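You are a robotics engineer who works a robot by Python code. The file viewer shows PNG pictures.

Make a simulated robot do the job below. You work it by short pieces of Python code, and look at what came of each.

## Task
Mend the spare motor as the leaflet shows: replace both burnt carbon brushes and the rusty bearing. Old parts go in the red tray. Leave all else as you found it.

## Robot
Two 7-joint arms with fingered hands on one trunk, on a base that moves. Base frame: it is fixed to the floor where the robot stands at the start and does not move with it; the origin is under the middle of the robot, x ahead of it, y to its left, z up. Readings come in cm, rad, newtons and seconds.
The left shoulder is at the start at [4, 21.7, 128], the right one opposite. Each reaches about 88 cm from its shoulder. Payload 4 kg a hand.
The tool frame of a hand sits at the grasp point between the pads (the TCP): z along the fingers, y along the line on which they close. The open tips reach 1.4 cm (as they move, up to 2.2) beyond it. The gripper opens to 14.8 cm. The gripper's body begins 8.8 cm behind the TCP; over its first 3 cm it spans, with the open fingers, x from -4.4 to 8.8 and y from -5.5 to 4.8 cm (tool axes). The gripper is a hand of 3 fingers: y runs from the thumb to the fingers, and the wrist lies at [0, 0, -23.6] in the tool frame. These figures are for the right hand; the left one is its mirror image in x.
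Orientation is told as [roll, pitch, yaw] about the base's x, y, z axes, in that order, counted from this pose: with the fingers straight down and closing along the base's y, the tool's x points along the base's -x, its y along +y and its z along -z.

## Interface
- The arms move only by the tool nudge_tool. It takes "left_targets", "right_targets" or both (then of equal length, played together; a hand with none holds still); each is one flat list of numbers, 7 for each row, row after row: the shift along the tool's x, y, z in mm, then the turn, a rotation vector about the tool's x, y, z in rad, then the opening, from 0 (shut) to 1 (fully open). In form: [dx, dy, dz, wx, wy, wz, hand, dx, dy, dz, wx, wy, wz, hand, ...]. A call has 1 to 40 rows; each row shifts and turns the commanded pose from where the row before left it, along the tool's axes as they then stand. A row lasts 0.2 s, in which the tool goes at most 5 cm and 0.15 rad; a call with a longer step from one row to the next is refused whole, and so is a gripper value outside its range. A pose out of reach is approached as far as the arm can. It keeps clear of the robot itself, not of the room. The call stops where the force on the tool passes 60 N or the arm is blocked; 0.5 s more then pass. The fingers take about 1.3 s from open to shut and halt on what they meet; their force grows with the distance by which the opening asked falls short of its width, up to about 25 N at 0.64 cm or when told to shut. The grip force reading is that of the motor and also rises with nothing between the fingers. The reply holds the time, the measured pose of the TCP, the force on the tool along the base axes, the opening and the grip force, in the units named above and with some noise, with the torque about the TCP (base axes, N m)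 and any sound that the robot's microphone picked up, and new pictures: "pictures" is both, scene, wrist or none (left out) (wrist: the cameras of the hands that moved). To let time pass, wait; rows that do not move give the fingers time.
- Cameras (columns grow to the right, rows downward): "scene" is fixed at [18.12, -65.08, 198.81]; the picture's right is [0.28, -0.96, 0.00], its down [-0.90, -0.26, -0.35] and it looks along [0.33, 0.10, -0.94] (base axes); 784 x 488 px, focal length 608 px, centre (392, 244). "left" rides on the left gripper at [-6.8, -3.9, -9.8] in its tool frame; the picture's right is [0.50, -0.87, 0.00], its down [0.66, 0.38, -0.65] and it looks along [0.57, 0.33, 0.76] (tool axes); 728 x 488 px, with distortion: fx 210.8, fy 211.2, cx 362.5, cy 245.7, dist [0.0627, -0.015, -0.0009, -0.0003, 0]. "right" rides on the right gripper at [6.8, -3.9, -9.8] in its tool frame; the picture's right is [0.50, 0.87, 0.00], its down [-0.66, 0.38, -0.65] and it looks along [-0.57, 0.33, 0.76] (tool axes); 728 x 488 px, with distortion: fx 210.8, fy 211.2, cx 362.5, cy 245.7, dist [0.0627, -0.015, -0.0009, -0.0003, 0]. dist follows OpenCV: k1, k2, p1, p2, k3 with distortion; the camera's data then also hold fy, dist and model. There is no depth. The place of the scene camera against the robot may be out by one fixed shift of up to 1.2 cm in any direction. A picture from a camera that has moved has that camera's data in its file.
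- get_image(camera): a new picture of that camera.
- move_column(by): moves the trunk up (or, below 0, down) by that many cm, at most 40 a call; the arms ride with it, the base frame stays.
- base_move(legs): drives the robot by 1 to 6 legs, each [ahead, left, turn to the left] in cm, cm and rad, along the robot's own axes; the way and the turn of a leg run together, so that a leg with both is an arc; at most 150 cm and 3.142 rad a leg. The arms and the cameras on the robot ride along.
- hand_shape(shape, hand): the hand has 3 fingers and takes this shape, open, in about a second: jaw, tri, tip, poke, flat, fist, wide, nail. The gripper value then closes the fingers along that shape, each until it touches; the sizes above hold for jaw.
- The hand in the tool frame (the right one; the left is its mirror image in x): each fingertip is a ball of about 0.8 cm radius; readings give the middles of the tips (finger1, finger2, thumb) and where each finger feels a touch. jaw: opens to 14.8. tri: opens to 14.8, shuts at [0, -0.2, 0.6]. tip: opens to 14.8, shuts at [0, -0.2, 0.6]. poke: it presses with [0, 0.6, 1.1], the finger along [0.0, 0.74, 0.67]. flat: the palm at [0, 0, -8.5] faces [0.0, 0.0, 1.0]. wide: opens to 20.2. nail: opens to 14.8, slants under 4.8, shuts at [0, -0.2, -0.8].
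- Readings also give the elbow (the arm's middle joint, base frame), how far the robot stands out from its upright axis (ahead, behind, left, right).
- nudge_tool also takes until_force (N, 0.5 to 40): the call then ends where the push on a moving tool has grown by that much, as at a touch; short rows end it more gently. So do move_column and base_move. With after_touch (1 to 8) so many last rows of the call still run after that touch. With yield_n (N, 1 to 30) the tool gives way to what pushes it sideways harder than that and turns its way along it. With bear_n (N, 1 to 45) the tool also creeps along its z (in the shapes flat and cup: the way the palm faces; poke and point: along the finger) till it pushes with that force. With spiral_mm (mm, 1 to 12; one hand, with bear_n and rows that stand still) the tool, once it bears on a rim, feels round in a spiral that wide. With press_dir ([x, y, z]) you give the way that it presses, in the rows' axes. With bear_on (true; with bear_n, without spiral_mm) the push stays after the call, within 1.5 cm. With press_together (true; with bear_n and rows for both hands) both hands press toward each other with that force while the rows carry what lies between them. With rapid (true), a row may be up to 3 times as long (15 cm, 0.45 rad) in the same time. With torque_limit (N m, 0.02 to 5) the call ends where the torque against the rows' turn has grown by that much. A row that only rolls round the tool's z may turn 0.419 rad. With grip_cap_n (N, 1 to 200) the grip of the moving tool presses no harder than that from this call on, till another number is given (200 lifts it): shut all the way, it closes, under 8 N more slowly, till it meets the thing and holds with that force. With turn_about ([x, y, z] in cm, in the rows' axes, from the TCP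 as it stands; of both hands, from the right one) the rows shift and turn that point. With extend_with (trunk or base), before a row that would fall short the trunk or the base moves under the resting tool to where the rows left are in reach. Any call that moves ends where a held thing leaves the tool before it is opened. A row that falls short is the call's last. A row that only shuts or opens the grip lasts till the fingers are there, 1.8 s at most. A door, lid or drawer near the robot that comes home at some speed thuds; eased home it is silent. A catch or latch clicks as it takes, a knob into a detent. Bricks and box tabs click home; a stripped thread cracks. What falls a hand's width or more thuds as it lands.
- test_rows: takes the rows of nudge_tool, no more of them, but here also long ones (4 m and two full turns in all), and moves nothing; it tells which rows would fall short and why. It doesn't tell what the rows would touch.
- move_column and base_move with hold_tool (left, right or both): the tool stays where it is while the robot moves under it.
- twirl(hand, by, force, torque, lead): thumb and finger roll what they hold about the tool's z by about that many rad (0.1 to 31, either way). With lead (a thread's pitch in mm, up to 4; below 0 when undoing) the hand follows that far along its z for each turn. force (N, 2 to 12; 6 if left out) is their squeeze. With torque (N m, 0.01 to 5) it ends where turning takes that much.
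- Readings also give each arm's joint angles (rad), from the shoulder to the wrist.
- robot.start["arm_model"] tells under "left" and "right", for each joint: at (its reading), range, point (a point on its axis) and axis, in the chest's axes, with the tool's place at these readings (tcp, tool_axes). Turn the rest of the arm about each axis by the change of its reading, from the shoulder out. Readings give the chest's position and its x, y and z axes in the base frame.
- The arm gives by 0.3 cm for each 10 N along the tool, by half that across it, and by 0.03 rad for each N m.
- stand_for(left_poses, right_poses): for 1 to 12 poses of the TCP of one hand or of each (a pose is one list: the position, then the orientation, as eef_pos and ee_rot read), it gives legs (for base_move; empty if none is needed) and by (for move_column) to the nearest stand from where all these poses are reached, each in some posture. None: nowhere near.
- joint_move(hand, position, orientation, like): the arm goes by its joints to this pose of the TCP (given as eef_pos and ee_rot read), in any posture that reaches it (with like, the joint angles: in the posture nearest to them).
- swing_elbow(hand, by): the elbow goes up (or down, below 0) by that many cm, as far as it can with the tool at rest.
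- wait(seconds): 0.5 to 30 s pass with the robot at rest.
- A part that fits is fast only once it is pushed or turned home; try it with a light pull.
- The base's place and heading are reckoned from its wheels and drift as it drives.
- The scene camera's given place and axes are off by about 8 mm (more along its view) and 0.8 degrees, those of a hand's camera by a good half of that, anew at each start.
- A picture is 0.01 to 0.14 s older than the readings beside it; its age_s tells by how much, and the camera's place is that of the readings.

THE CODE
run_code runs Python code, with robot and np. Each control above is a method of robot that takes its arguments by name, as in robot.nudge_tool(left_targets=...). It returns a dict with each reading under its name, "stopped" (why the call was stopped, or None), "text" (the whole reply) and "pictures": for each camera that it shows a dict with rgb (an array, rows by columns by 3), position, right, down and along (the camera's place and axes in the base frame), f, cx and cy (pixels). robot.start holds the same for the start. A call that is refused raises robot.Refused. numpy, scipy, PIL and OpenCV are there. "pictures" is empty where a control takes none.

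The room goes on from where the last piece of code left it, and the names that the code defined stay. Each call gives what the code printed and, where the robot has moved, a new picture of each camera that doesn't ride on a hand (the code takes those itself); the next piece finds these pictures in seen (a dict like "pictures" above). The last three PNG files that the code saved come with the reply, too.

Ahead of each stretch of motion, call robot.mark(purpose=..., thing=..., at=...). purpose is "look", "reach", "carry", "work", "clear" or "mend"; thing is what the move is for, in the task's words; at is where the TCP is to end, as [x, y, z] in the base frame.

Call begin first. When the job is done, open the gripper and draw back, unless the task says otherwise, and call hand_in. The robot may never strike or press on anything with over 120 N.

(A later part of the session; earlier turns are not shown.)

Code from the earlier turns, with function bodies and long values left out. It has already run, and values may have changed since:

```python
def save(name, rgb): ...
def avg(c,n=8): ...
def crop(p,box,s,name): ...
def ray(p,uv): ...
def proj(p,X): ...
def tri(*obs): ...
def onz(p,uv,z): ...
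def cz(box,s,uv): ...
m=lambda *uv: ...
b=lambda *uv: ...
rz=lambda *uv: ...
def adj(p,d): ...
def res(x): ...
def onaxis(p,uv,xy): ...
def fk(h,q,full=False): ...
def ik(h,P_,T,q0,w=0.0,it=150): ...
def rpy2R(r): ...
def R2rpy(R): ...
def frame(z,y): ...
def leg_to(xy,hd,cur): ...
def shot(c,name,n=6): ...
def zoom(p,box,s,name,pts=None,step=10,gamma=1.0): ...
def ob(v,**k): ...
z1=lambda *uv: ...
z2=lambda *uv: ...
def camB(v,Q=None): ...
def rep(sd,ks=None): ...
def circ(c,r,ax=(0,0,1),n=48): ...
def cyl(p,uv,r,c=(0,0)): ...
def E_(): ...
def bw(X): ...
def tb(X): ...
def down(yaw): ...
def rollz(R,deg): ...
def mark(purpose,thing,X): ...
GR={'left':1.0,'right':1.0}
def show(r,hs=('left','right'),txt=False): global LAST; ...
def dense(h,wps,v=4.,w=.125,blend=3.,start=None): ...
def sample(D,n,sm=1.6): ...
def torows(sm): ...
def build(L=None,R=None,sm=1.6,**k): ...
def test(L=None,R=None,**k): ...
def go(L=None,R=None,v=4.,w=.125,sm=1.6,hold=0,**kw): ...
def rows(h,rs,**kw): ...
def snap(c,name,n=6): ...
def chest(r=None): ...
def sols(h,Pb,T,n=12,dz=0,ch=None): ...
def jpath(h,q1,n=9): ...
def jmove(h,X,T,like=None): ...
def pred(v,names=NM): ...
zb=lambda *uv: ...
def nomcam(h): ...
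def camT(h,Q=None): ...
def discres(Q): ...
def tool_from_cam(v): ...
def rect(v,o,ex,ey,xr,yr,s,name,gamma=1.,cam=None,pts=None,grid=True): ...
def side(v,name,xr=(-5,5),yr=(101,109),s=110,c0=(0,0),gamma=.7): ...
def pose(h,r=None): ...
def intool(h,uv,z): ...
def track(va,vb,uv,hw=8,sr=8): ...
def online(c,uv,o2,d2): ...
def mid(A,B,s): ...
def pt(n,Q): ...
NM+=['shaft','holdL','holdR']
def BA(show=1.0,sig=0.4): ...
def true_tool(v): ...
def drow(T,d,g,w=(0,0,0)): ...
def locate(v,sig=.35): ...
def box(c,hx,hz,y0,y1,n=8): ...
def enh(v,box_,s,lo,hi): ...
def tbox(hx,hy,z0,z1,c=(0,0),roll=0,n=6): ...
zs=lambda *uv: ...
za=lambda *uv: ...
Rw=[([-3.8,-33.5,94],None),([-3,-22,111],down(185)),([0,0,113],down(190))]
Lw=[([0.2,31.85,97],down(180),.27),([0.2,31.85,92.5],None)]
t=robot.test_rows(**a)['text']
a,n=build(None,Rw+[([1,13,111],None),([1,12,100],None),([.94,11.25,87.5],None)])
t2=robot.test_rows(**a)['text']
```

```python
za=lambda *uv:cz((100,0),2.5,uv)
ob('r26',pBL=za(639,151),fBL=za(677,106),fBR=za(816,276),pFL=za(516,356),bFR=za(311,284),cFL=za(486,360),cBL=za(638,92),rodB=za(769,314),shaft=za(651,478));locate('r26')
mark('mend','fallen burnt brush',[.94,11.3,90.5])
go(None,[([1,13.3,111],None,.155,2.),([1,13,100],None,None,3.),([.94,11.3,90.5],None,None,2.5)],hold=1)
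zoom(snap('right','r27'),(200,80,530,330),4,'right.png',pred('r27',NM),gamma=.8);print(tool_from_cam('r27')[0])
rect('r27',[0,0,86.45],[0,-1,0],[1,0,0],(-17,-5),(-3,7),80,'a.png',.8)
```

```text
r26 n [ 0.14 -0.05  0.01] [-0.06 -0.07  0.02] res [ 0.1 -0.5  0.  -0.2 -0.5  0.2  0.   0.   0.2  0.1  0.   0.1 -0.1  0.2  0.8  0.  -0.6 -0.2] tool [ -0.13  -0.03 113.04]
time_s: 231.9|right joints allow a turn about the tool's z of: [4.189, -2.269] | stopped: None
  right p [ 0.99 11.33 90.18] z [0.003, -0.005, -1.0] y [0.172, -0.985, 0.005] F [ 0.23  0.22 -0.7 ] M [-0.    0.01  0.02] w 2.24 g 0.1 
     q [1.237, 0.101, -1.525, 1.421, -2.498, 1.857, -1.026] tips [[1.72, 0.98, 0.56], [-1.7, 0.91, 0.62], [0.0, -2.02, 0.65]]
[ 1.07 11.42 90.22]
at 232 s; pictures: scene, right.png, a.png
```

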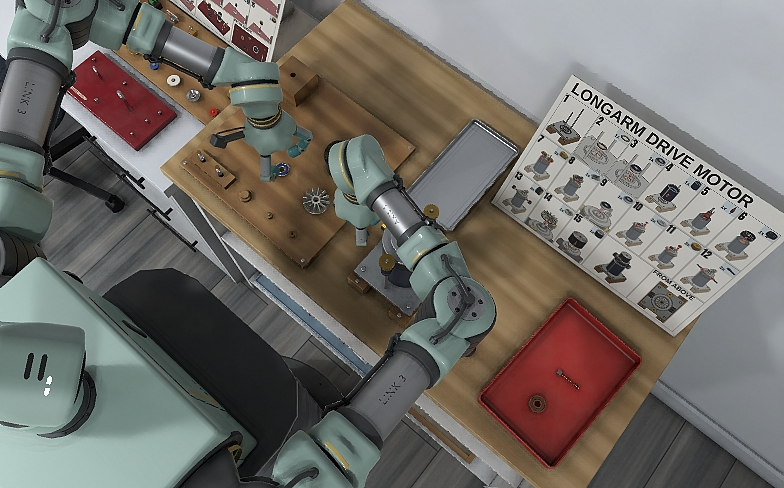

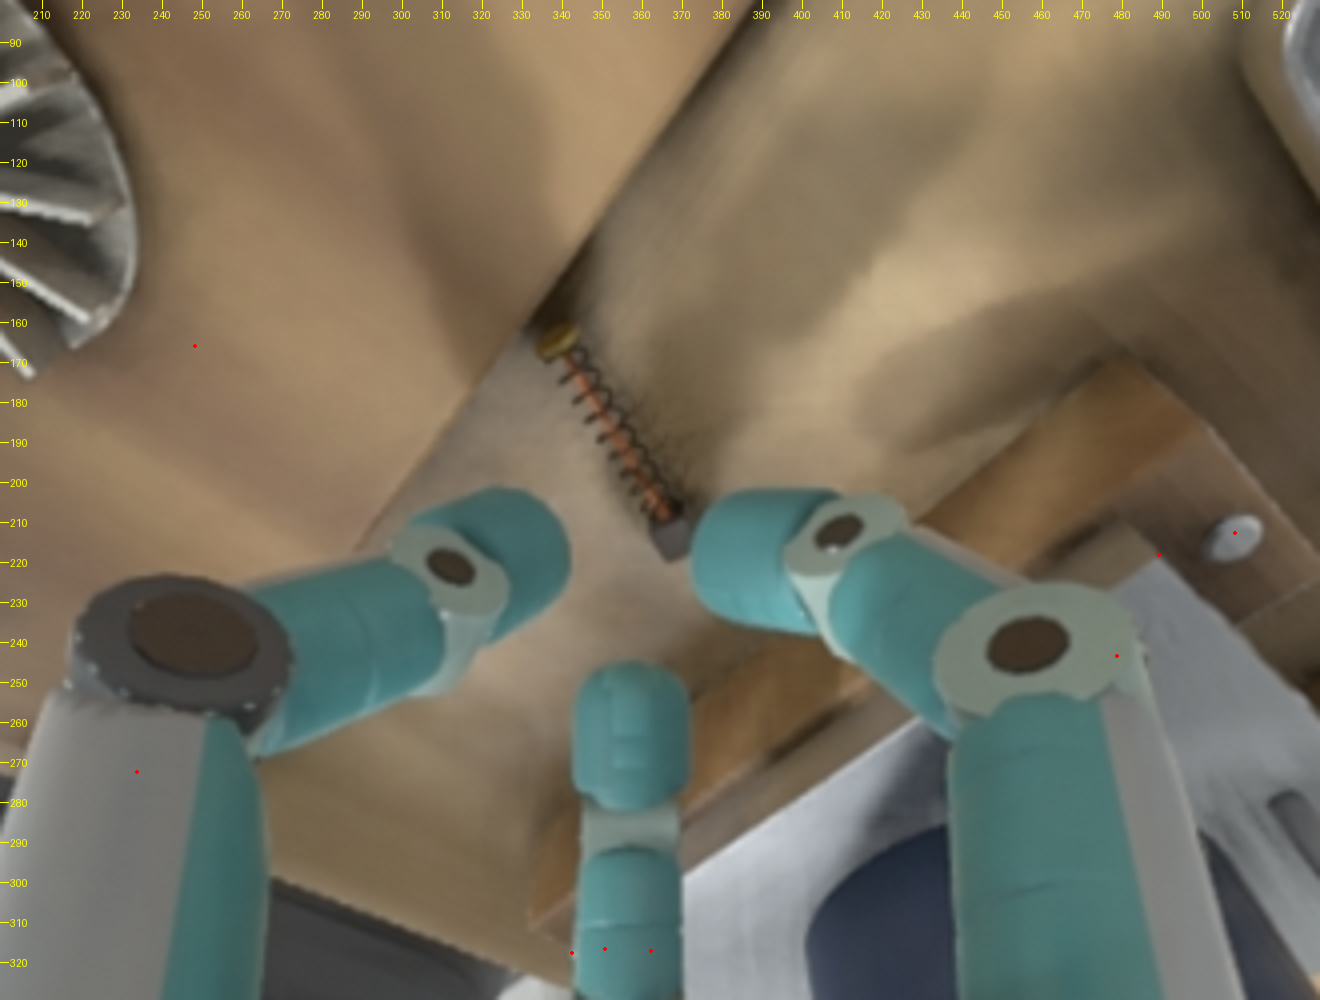

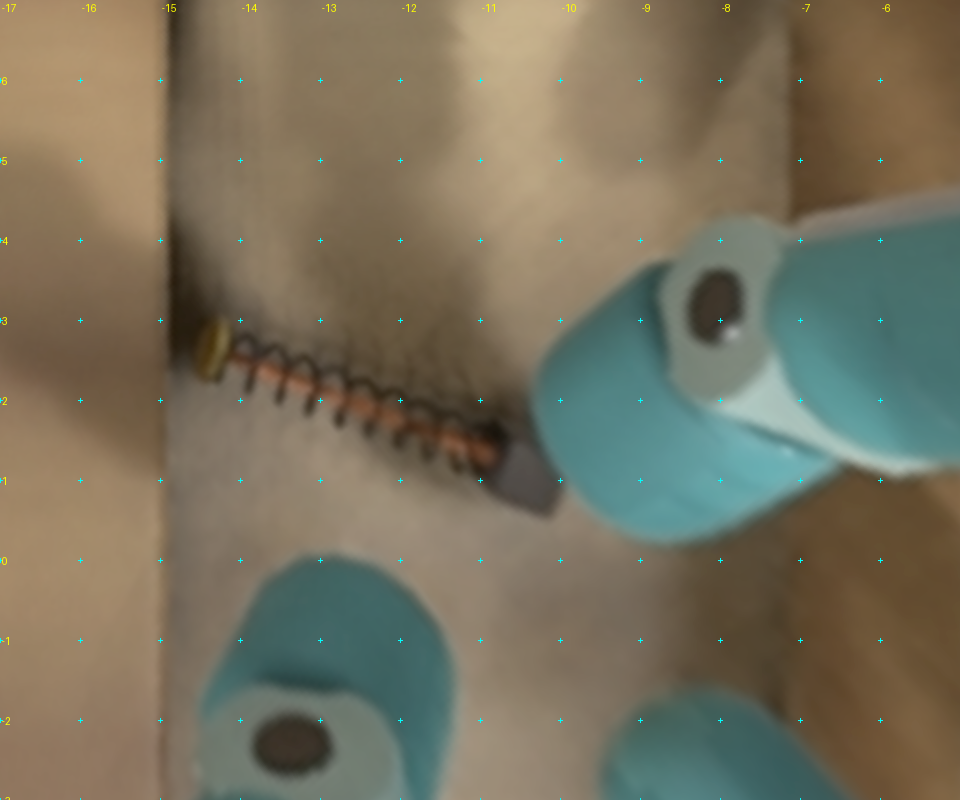

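```python
p,T=pose('right');d=np.array([.92,11.22,88.2])-p
mark('mend','fallen burnt brush',[.92,11.22,87.45])
r=rows('right',[drow(T,d*[1,1,.5],.155),drow(T,d*[0,0,.5],.155)]+[[0,0,2,0,0,0,.155]]*6,until_force=2.5)
p=pose('right')[0];print(p)
zoom(snap('right','r28'),(270,160,450,310),6,'a.png',gamma=.8)
if p[2]<87.65:
    r=rows('right',[[0,0,-.3,0,0,0,.155],[0,0,0,0,0,0,0]],grip_cap_n=5)
    zoom(snap('right','r29'),(270,160,450,310),6,'b.png',gamma=.8)
```

```text
time_s: 234.6|right joints allow a turn about the tool's z of: [4.189, -2.269]|stopped in row 8 (right hand): the force on the tool changed by as much as was asked; the commanded pose now lies on the row's line, as far along as the tool got | stopped: stopped in row 8 (right hand): the force on the tool changed by as much as was asked; the commanded pose now lies on the row's line, as far along as the tool got
  right p [ 0.71 11.02 87.51] z [0.002, -0.003, -1.0] y [0.172, -0.985, 0.003] F [0.23 0.22 0.7 ] M [-0.05  0.03 -0.02] w 2.24 g 0.1 
     q [1.194, 0.101, -1.543, 1.396, -2.513, 1.808, -1.018] tips [[1.72, 0.98, 0.56], [-1.7, 0.91, 0.62], [0.0, -1.93, 0.6]]
[ 0.73 11.25 87.49]
time_s: 236.1|right_touch: [[0.85, 0.18, 0.85], [-0.49, 0.34, 0.84], [0.4, -0.55, 0.79]]|right joints allow a turn about the tool's z of: [4.189, -2.269] | stopped: None
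  right p [ 0.7  11.01 87.55] z [0.003, -0.005, -1.0] y [0.172, -0.985, 0.005] F [-0.43  0.46  1.1 ] M [-0.03  0.01  0.02] w 0.81 g 4.6 
     q [1.196, 0.101, -1.543, 1.396, -2.513, 1.808, -1.018] tips [[1.1, 0.7, 0.52], [-0.9, 0.43, 0.57], [-0.02, -0.86, 0.51]]
at 236 s; pictures: scene, a.png, b.png
```

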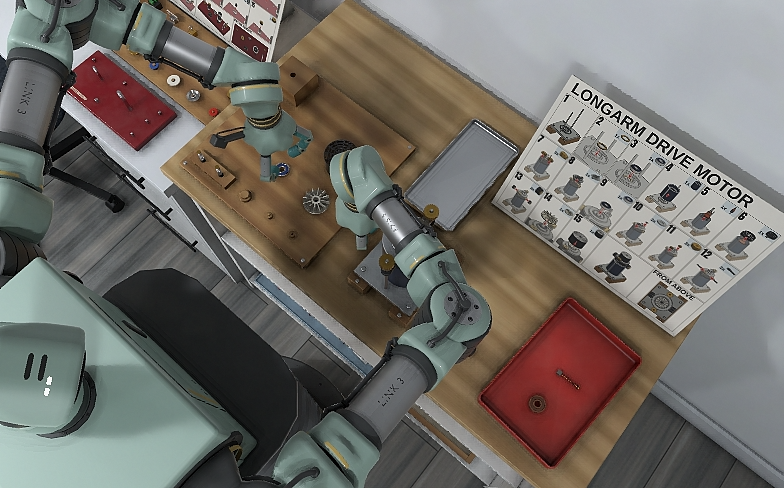

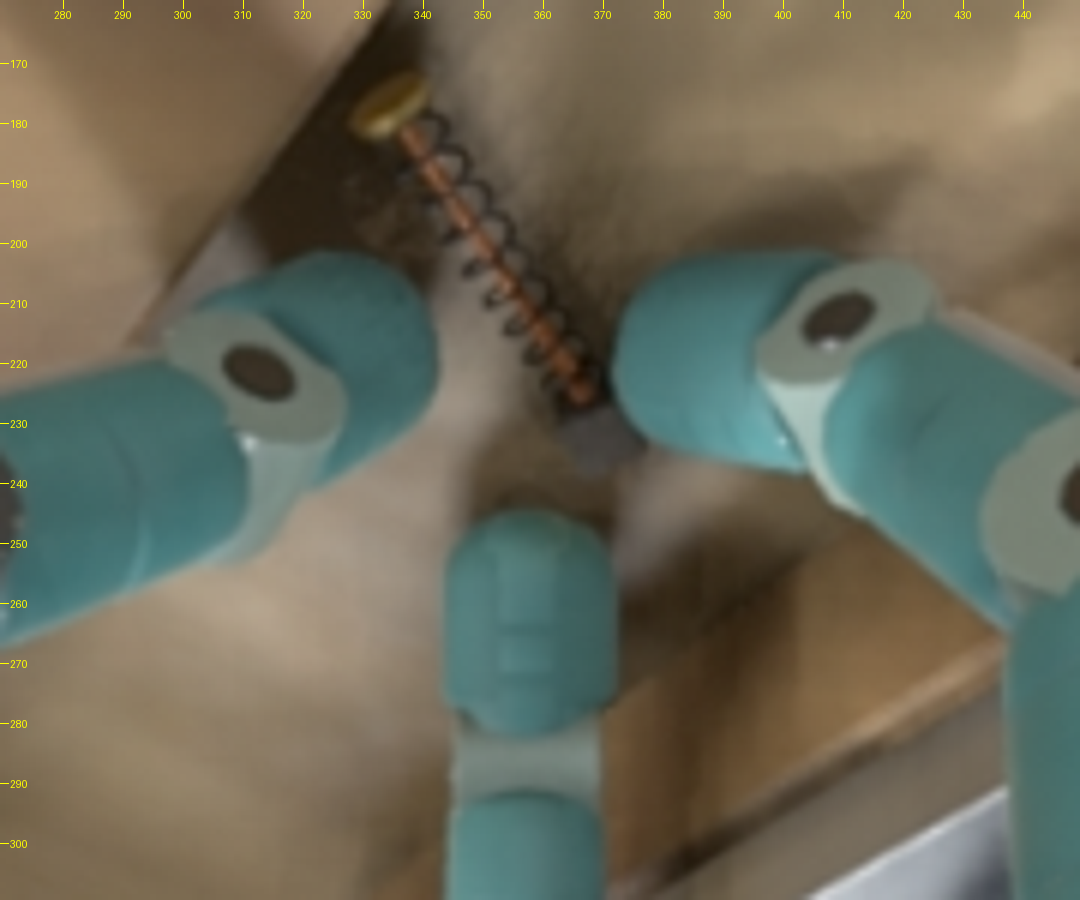

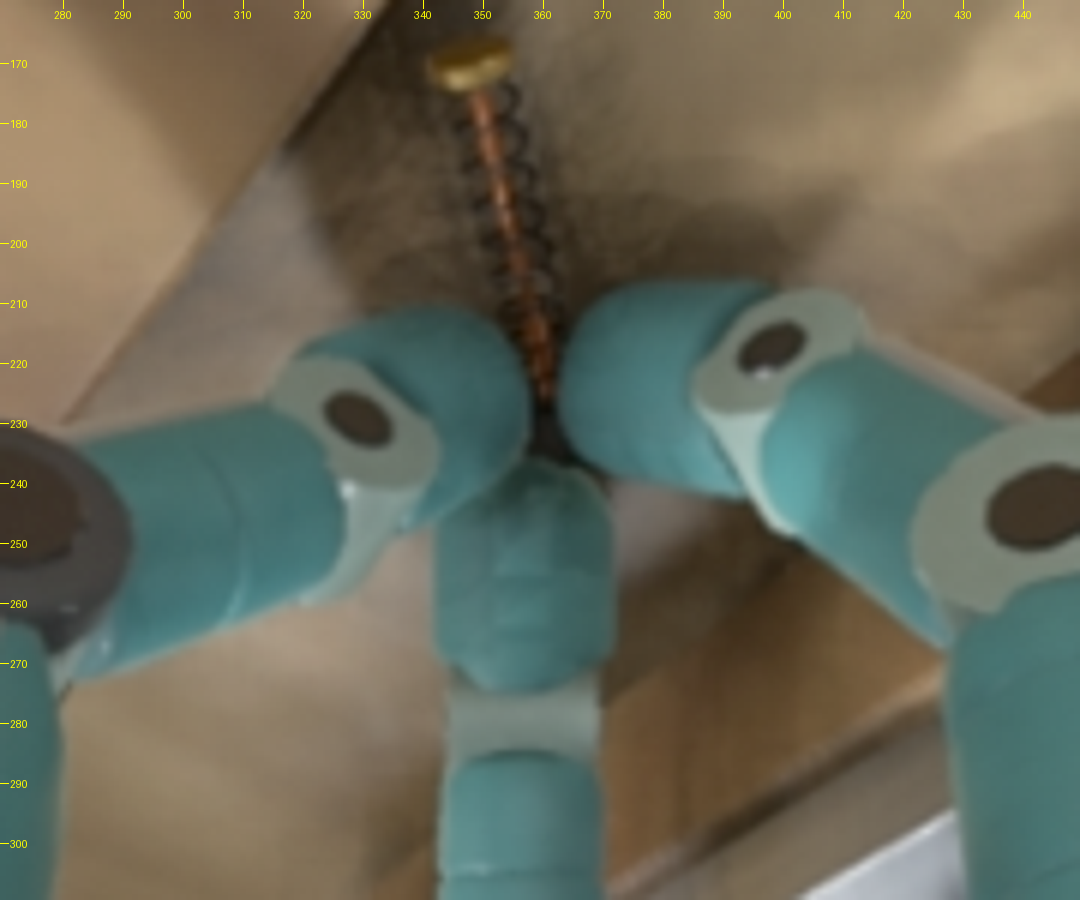

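```python
mark('mend','fallen burnt brush',[.8,11.6,89])
T=pose('right')[1]
r=rows('right',[drow(T,[0,0,.4],0),drow(T,[0,.2,.6],0),drow(T,[0,.2,.6],0)])
zoom(snap('right','r30'),(270,140,450,290),6,'b.png',gamma=.8)
print(track('r29','r30',(347,170),8),track('r29','r30',(356,200),8))
```

```text
time_s: 237.8|right joints allow a turn about the tool's z of: [4.189, -2.269]|stopped in row 3 (right hand): the held thing left the tool; the commanded pose is now the measured one | stopped: stopped in row 3 (right hand): the held thing left the tool; the commanded pose is now the measured one
  right p [ 0.94 11.49 89.1 ] z [0.003, -0.005, -1.0] y [0.172, -0.985, 0.005] F [ 0.72  0.11 -0.6 ] M [-0.01  0.    0.03] w 0.01 g 2.8 
     q [1.223, 0.096, -1.539, 1.408, -2.498, 1.831, -1.014] tips [[0.7, 0.39, 0.53], [-0.71, 0.32, 0.62], [0.02, -0.53, 0.72]]
(array([ 5., -8.]), 0.599) (array([ 4.  , -1.67]), 0.365)
at 238 s; pictures: scene, b.png
```

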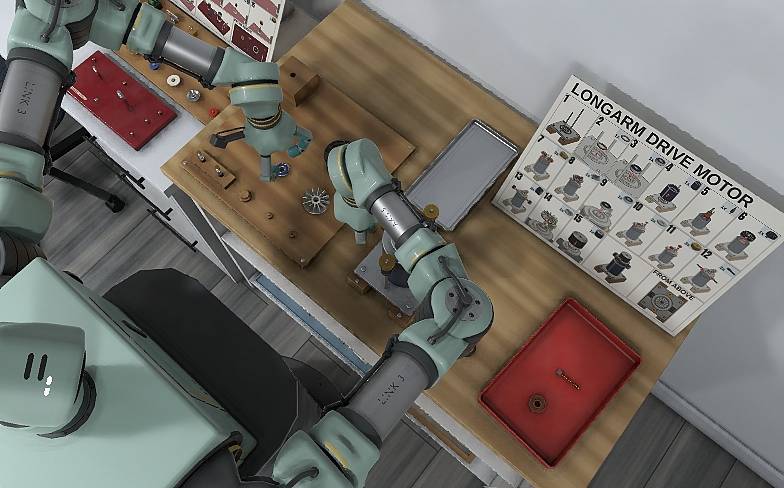

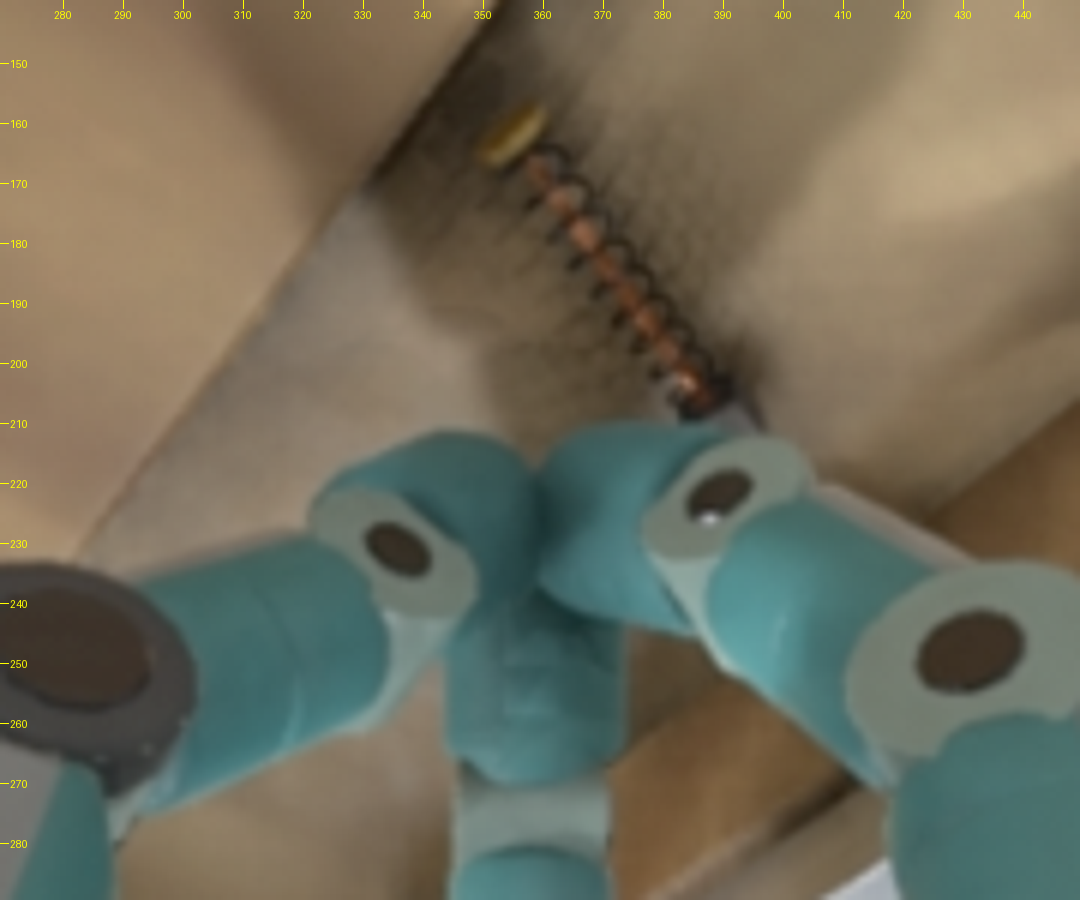

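```python
za=lambda *uv:cz((270,140),6,uv)
print('term',onz(camB('r30'),za(512,135),86.45),'carbon rear',onz(camB('r30'),za(712,402),86.45))
rect('r30',[0,0,86.45],[0,-1,0],[1,0,0],(-17,-5),(-1,14),70,'a.png',.8)
rect('s2',[0,0,86.3],[0,-1,0],[1,0,0],(-30,15),(-18,26),25,'b.png',.9)
```

```text
term [ 3.49 14.13 86.45] carbon rear [ 2.63 10.44 86.45]
at 238 s; pictures: a.png, b.png
```

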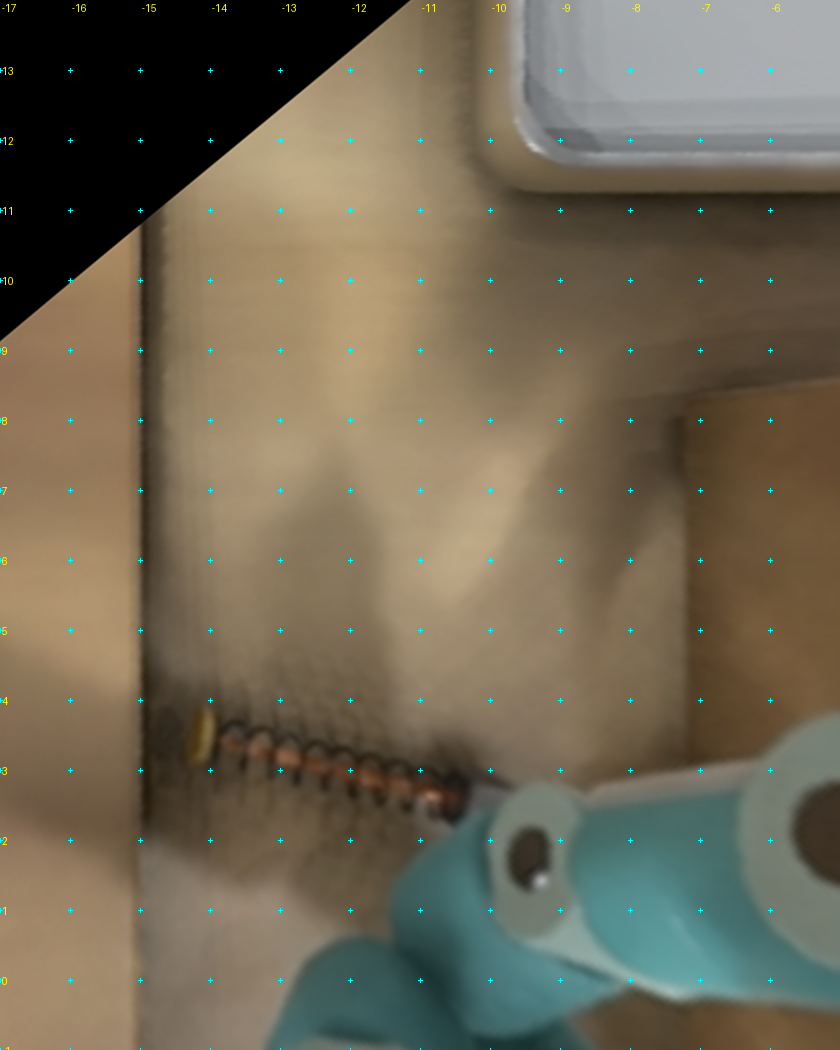

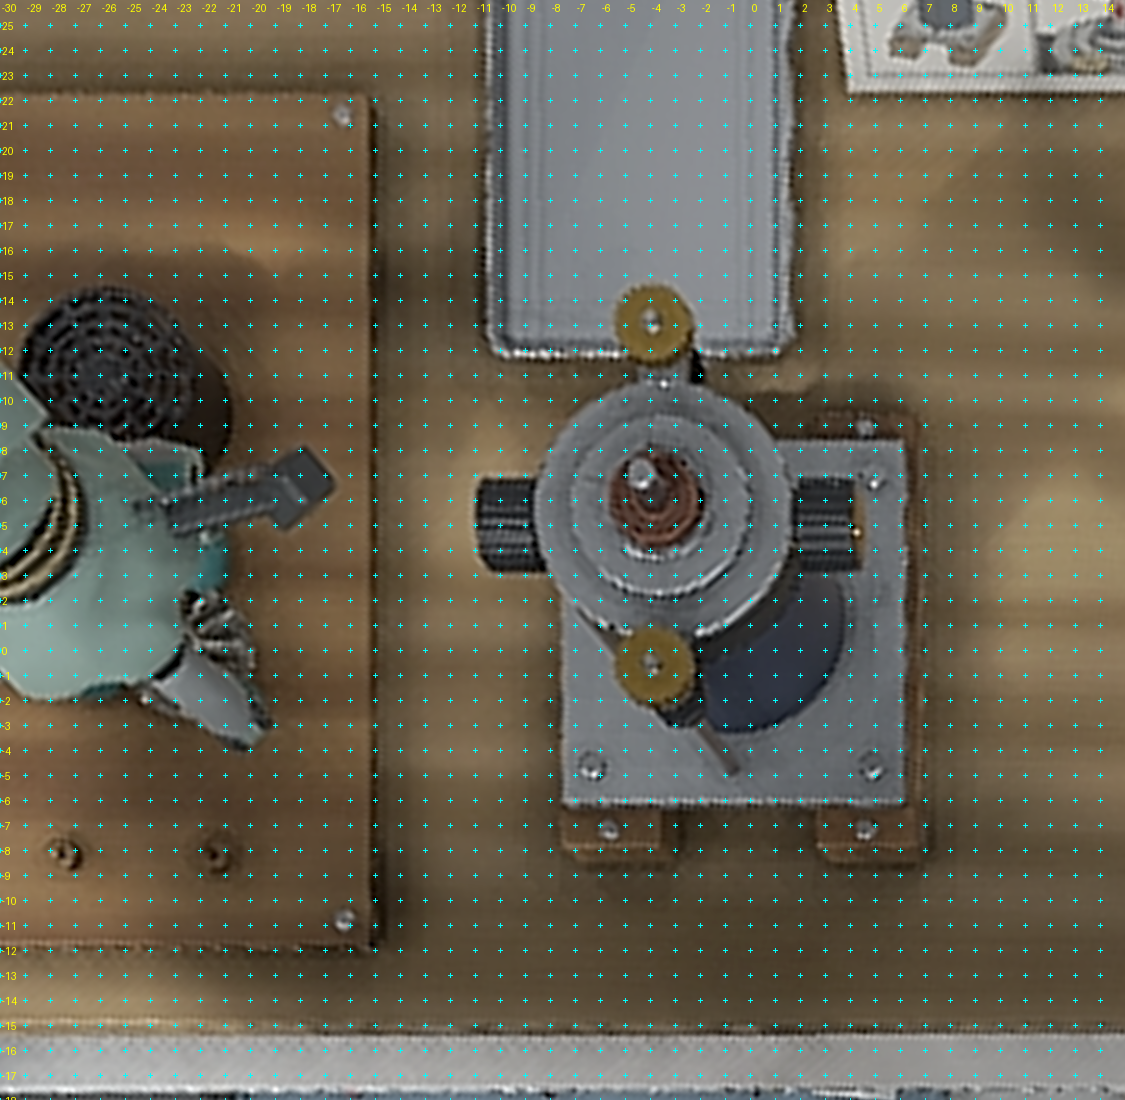

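```python
GR['right']=0.
Rw=[([3,11.8,89.4],down(205),.07),([5.6,11.9,89.0],down(210)),([5.6,11.9,87.7],None,None,1.)]
a,n=build(None,Rw+[([-9.5,11.4,87.65],None)]);t=robot.test_rows(**a)['text'];print(t)
if 'every row is in reach' in t:
    mark('mend','fallen burnt brush',[-2,11.75,87.7])
    go(None,Rw,v=2.5)
    print(pose('right')[0])
    go(None,[([-2,11.75,87.68],None,None,.8)],until_force=4)
    zoom(snap('right','r31'),(230,140,490,330),5,'b.png',gamma=.8);print(tool_from_cam('r31')[0])
    zoom(snap('scene','s12'),(300,180,420,300),8,'a.png')
```

```text
every row is in reach
right fingertips at the last pose, as now bent (base frame): [[50.7, -46.4, 87.0], [49.3, -46.5, 87.0], [49.9, -45.5, 86.9]]
time_s: 239.7|right joints allow a turn about the tool's z of: [4.712, -1.571] | stopped: None
  right p [ 5.56 11.66 87.64] z [-0.002, -0.0, -1.0] y [0.502, -0.865, -0.001] F [-0.5  -0.34  0.2 ] M [-0.01  0.   -0.02] w 0.96 g 0.2 
     q [1.258, 0.019, -1.593, 1.127, -2.361, 1.695, -1.487] tips [[1.22, 0.62, 0.61], [-1.24, 0.61, 0.67], [-0.03, -1.27, 0.66]]
[ 5.53 11.91 87.66]
time_s: 243.4|right joints allow a turn about the tool's z of: [4.538, -1.92] | stopped: None
  right p [-1.81 11.51 87.54] z [-0.001, -0.002, -1.0] y [0.5, -0.866, 0.001] F [ 0.24 -0.77  0.8 ] M [-0.01 -0.   -0.02] w 0.97 g 0.1 
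     q [1.227, 0.113, -1.62, 1.501, -2.456, 1.763, -1.236] tips [[1.22, 0.62, 0.61], [-1.03, 0.57, 0.59], [-0.03, -1.27, 0.66]]
[-1.95 11.61 87.45]
at 243 s; pictures: scene, b.png, a.png
```

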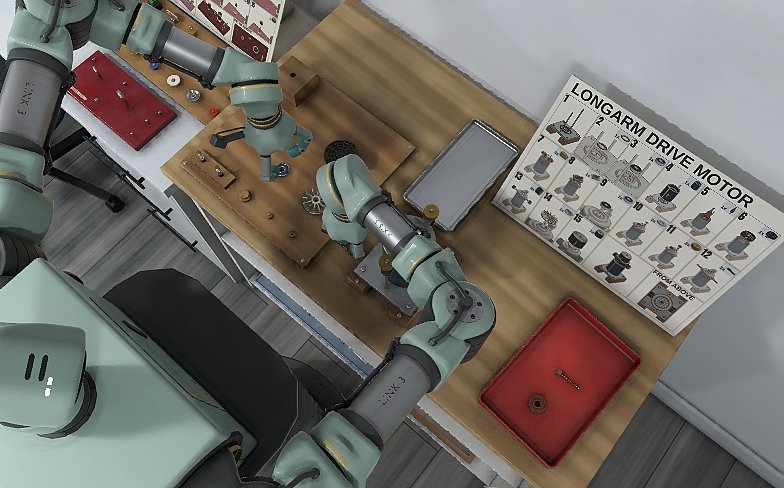

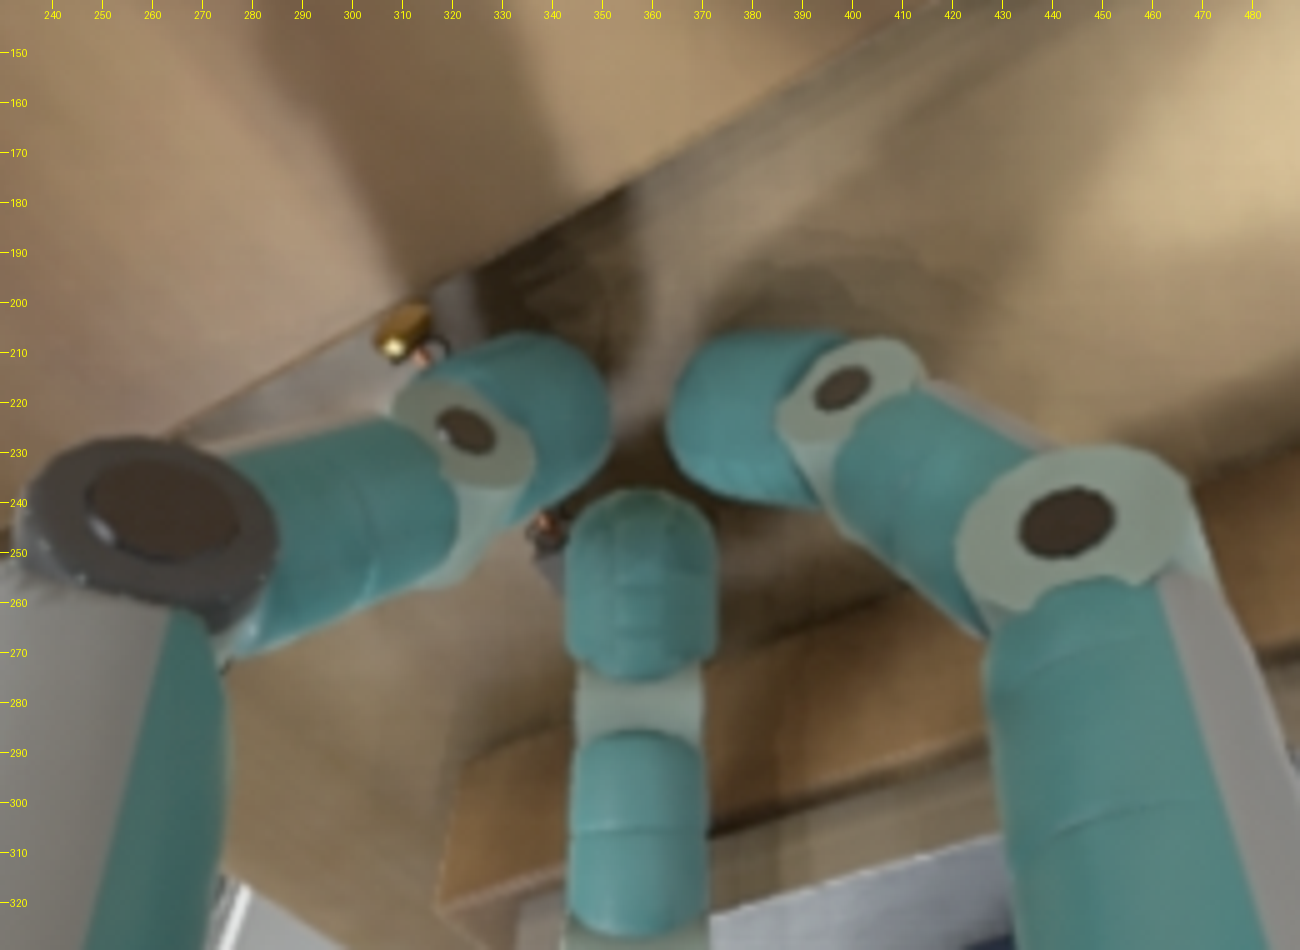

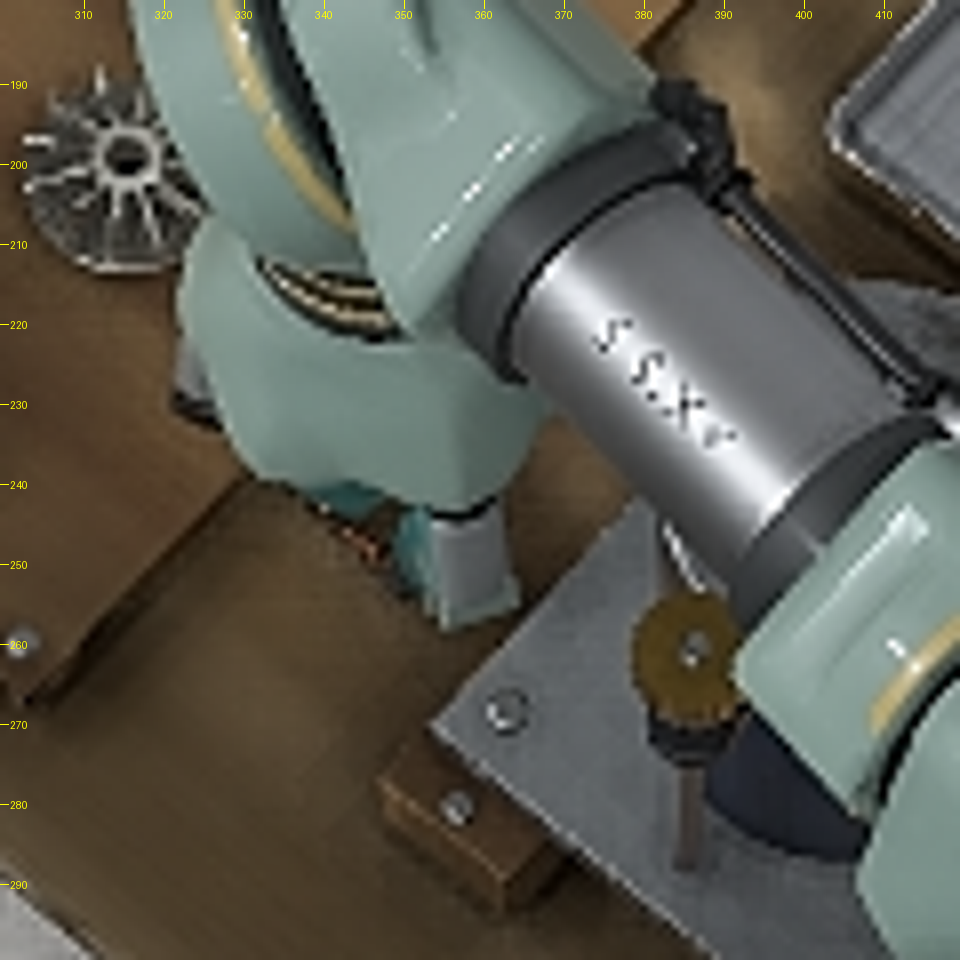

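```python
za=lambda *uv:cz((230,140),5,uv);print(onz(camB('r31'),za(402,332),86.45),onz(camB('r31'),za(548,535),86.45))
mark('mend','fallen burnt brush',[-9.7,11,87.6])
go(None,[([-4.5,11.5,87.62],None,None,.8),([-9.6,10.9,87.62],None,None,.8)],until_force=4)
mark('mend','fallen burnt brush',[-10.8,11.2,93])
go(None,[([-9.2,10.9,89.5],None,None,1.5),([-10.8,11.4,93],None)],v=2.5)
show(robot.hand_shape(shape='nail',hand='right'),['right']);GR['right']=1.
zoom(snap('right','r32'),(200,80,530,330),4,'b.png',pred('r32',NM),gamma=.8);print(tool_from_cam('r32')[0])
rect('r32',[0,0,86.45],[0,-1,0],[1,0,0],(-17,-5),(-16,-5),80,'a.png',.8)
```

```text
[-3.62 14.48 86.45] [-3.91 10.91 86.45]
time_s: 247.2|right joints allow a turn about the tool's z of: [4.189, -2.443] | stopped: None
  right p [-9.61 10.73 87.78] z [-0.002, -0.0, -1.0] y [0.5, -0.866, -0.001] F [ 0.17 -0.14  0.3 ] M [ 0.03 -0.03  0.02] w 0.97 g 0.1 
     q [1.185, 0.168, -1.653, 1.805, -2.56, 1.843, -1.025] tips [[1.22, 0.62, 0.61], [-1.03, 0.57, 0.59], [-0.03, -1.27, 0.66]]
time_s: 248.7|right joints allow a turn about the tool's z of: [4.189, -2.443] | stopped: None
  right p [-10.86  11.35  92.92] z [-0.002, -0.0, -1.0] y [0.5, -0.866, -0.001] F [-0.02 -0.45  0.1 ] M [ 0.   -0.01 -0.03] w 0.97 g 0.1 
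     q [1.276, 0.15, -1.618, 1.906, -2.503, 1.929, -0.967] tips [[1.22, 0.62, 0.61], [-1.03, 0.57, 0.59], [-0.03, -1.27, 0.66]]
time_s: 249.6 | stopped: None
  right p [-10.82  11.36  92.93] z [-0.002, -0.0, -1.0] y [0.5, -0.866, -0.001] F [0.42 0.52 0.3 ] M [ 0.   -0.01  0.02] w 14.14 g 0.1 
     q [1.276, 0.15, -1.618, 1.904, -2.503, 1.929, -0.969] tips [[7.03, 3.97, 0.74], [-6.94, 3.98, 0.73], [0.09, -8.1, 0.72]]
[-10.88  11.47  93.09]
at 250 s; pictures: scene, b.png, a.png
```

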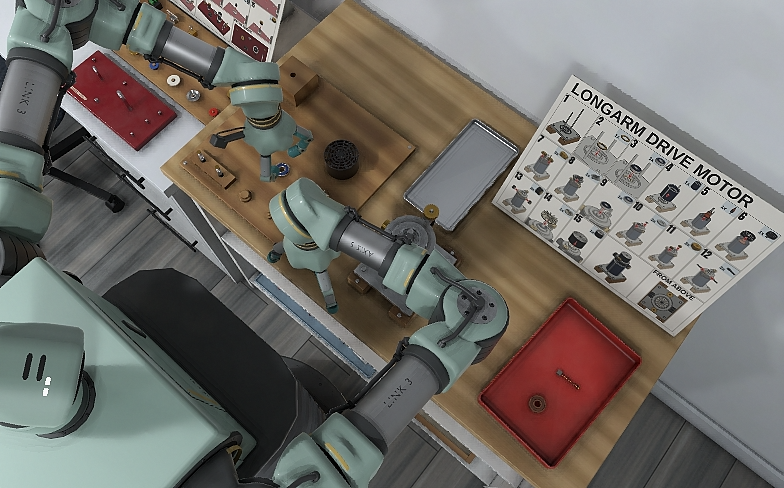

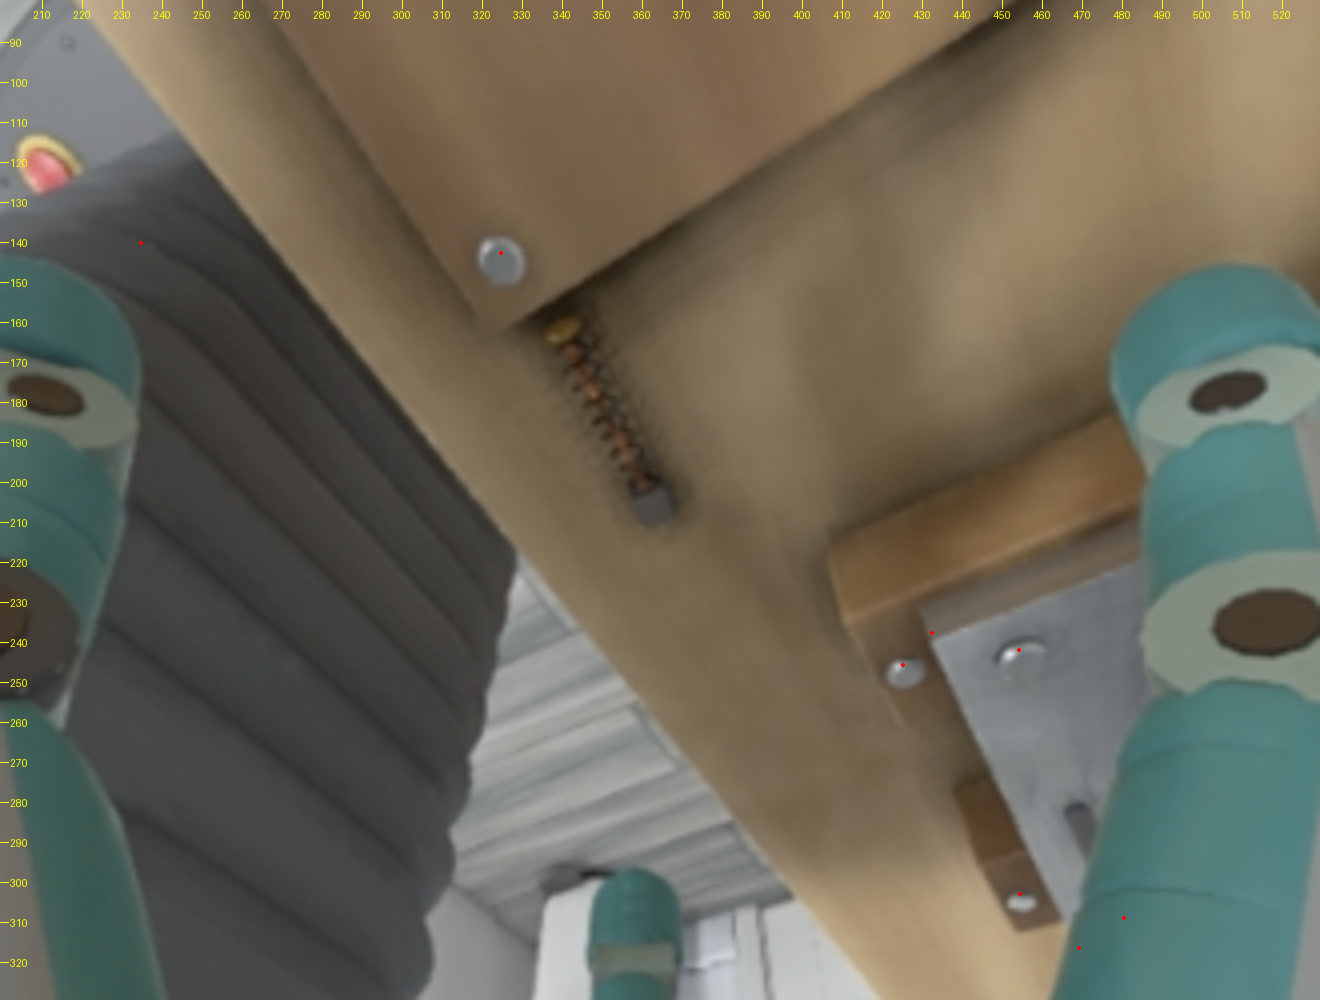

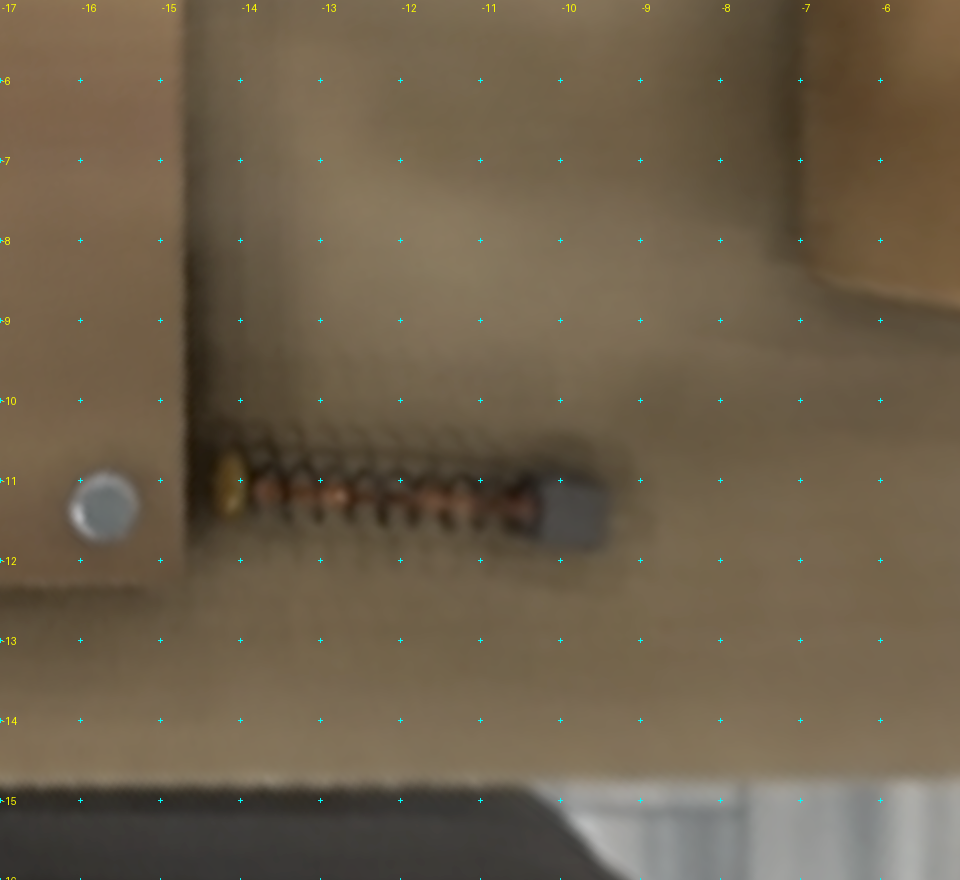

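```python
za=lambda *uv:cz((200,80),4,uv)
ob('r32',bFR=za(502,261),fFL=za(905,673),fFR=za(1021,902),pFL=za(1020,657),cFL=za(932,643));p,T=locate('r32')
A_=onz(camB('r32'),za(563,330),86.45);B_=onz(camB('r32'),za(650,502),86.45);print(A_,B_,onz(camB('r32'),za(492,338),87.2))
ctr=(A_+B_)/2+[-.45,-.25,0];print(ctr)
mark('mend','fallen burnt brush',[ctr[0],ctr[1],86.1])
d=np.array([ctr[0],ctr[1],86.55])-p
rs=[drow(T,d*[.25,.25,.08],g) for g in(.8,.6,.4,.2)]+[drow(T,d*[0,0,.08],.155)]*3+[drow(T,d*[0,0,.15],.155)]*2+[drow(T,d*[0,0,.14],.155)]
r=rows('right',rs)
r=rows('right',[[0,0,1.5,0,0,0,.155]]*6,until_force=2.5);p=pose('right')[0];print(p)
zoom(snap('right','r33'),(270,160,450,310),6,'a.png',gamma=.8)
if p[2]<86.3:
    r=rows('right',[[0,0,0,0,0,0,0]],grip_cap_n=5,bear_n=3)
    zoom(snap('right','r34'),(270,160,450,310),6,'b.png',gamma=.8)
```

```text
r32 n [ 0.05  0.04 -0.1 ] [ 0.14 -0.07  0.05] res [-0.1  0.2 -0.3 -0.1 -0.  -0.1  0.1  0.3  0.2 -0.5] tool [-10.85  11.55  92.97]
[-10.97  14.26  86.45] [-11.37  10.18  86.45] [-12.    14.98  87.2 ]
[-11.62  11.97  86.45]
time_s: 252.3|right joints allow a turn about the tool's z of: [4.189, -2.443] | stopped: None
  right p [-11.62  11.83  86.48] z [-0.001, -0.002, -1.0] y [0.5, -0.866, 0.001] F [ 0.17 -0.36  0.4 ] M [-0.01 -0.    0.  ] w 2.46 g 0.1 
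     q [1.175, 0.136, -1.702, 1.826, -2.571, 1.813, -0.941] tips [[1.41, 0.77, -0.92], [-1.37, 0.83, -0.97], [-0.07, -2.08, -0.85]]
time_s: 254.1|right_touch: [[1.64, 1.04, -0.05], [-1.51, 0.85, 0.06], [-0.07, -1.87, 0.02]]|right joints allow a turn about the tool's z of: [4.189, -2.618]|stopped in row 6 (right hand): the force on the tool changed by as much as was asked; the commanded pose now lies on the row's line, as far along as the tool got | stopped: stopped in row 6 (right hand): the force on the tool changed by as much as was asked; the commanded pose now lies on the row's line, as far along as the tool got
  right p [-11.63  11.73  85.91] z [-0.004, -0.001, -1.0] y [0.5, -0.866, -0.001] F [-0.75 -1.    1.4 ] M [ 0.02  0.01 -0.01] w 2.25 g 0.0 
     q [1.166, 0.136, -1.709, 1.815, -2.573, 1.801, -0.942] tips [[1.7, 0.93, -0.8], [-1.68, 0.95, -0.82], [-0.07, -1.91, -0.76]]
[-11.5   11.79  86.02]
time_s: 255.6|right_touch: [[0.8, 0.58, -0.51], [-0.22, 0.62, -0.58], [0.35, -0.4, -0.61]]|right joints allow a turn about the tool's z of: [4.189, -2.618] | stopped: None
  right p [-11.63  11.71  85.86] z [-0.002, -0.0, -1.0] y [0.5, -0.866, -0.001] F [1.21 0.   2.2 ] M [-0.02 -0.03 -0.02] w 0.56 g 4.4 
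     q [1.166, 0.138, -1.71, 1.817, -2.576, 1.799, -0.941] tips [[1.21, 0.65, -0.82], [-1.05, 0.32, -0.85], [0.06, -0.77, -0.86]]
at 256 s; pictures: scene, a.png, b.png
```

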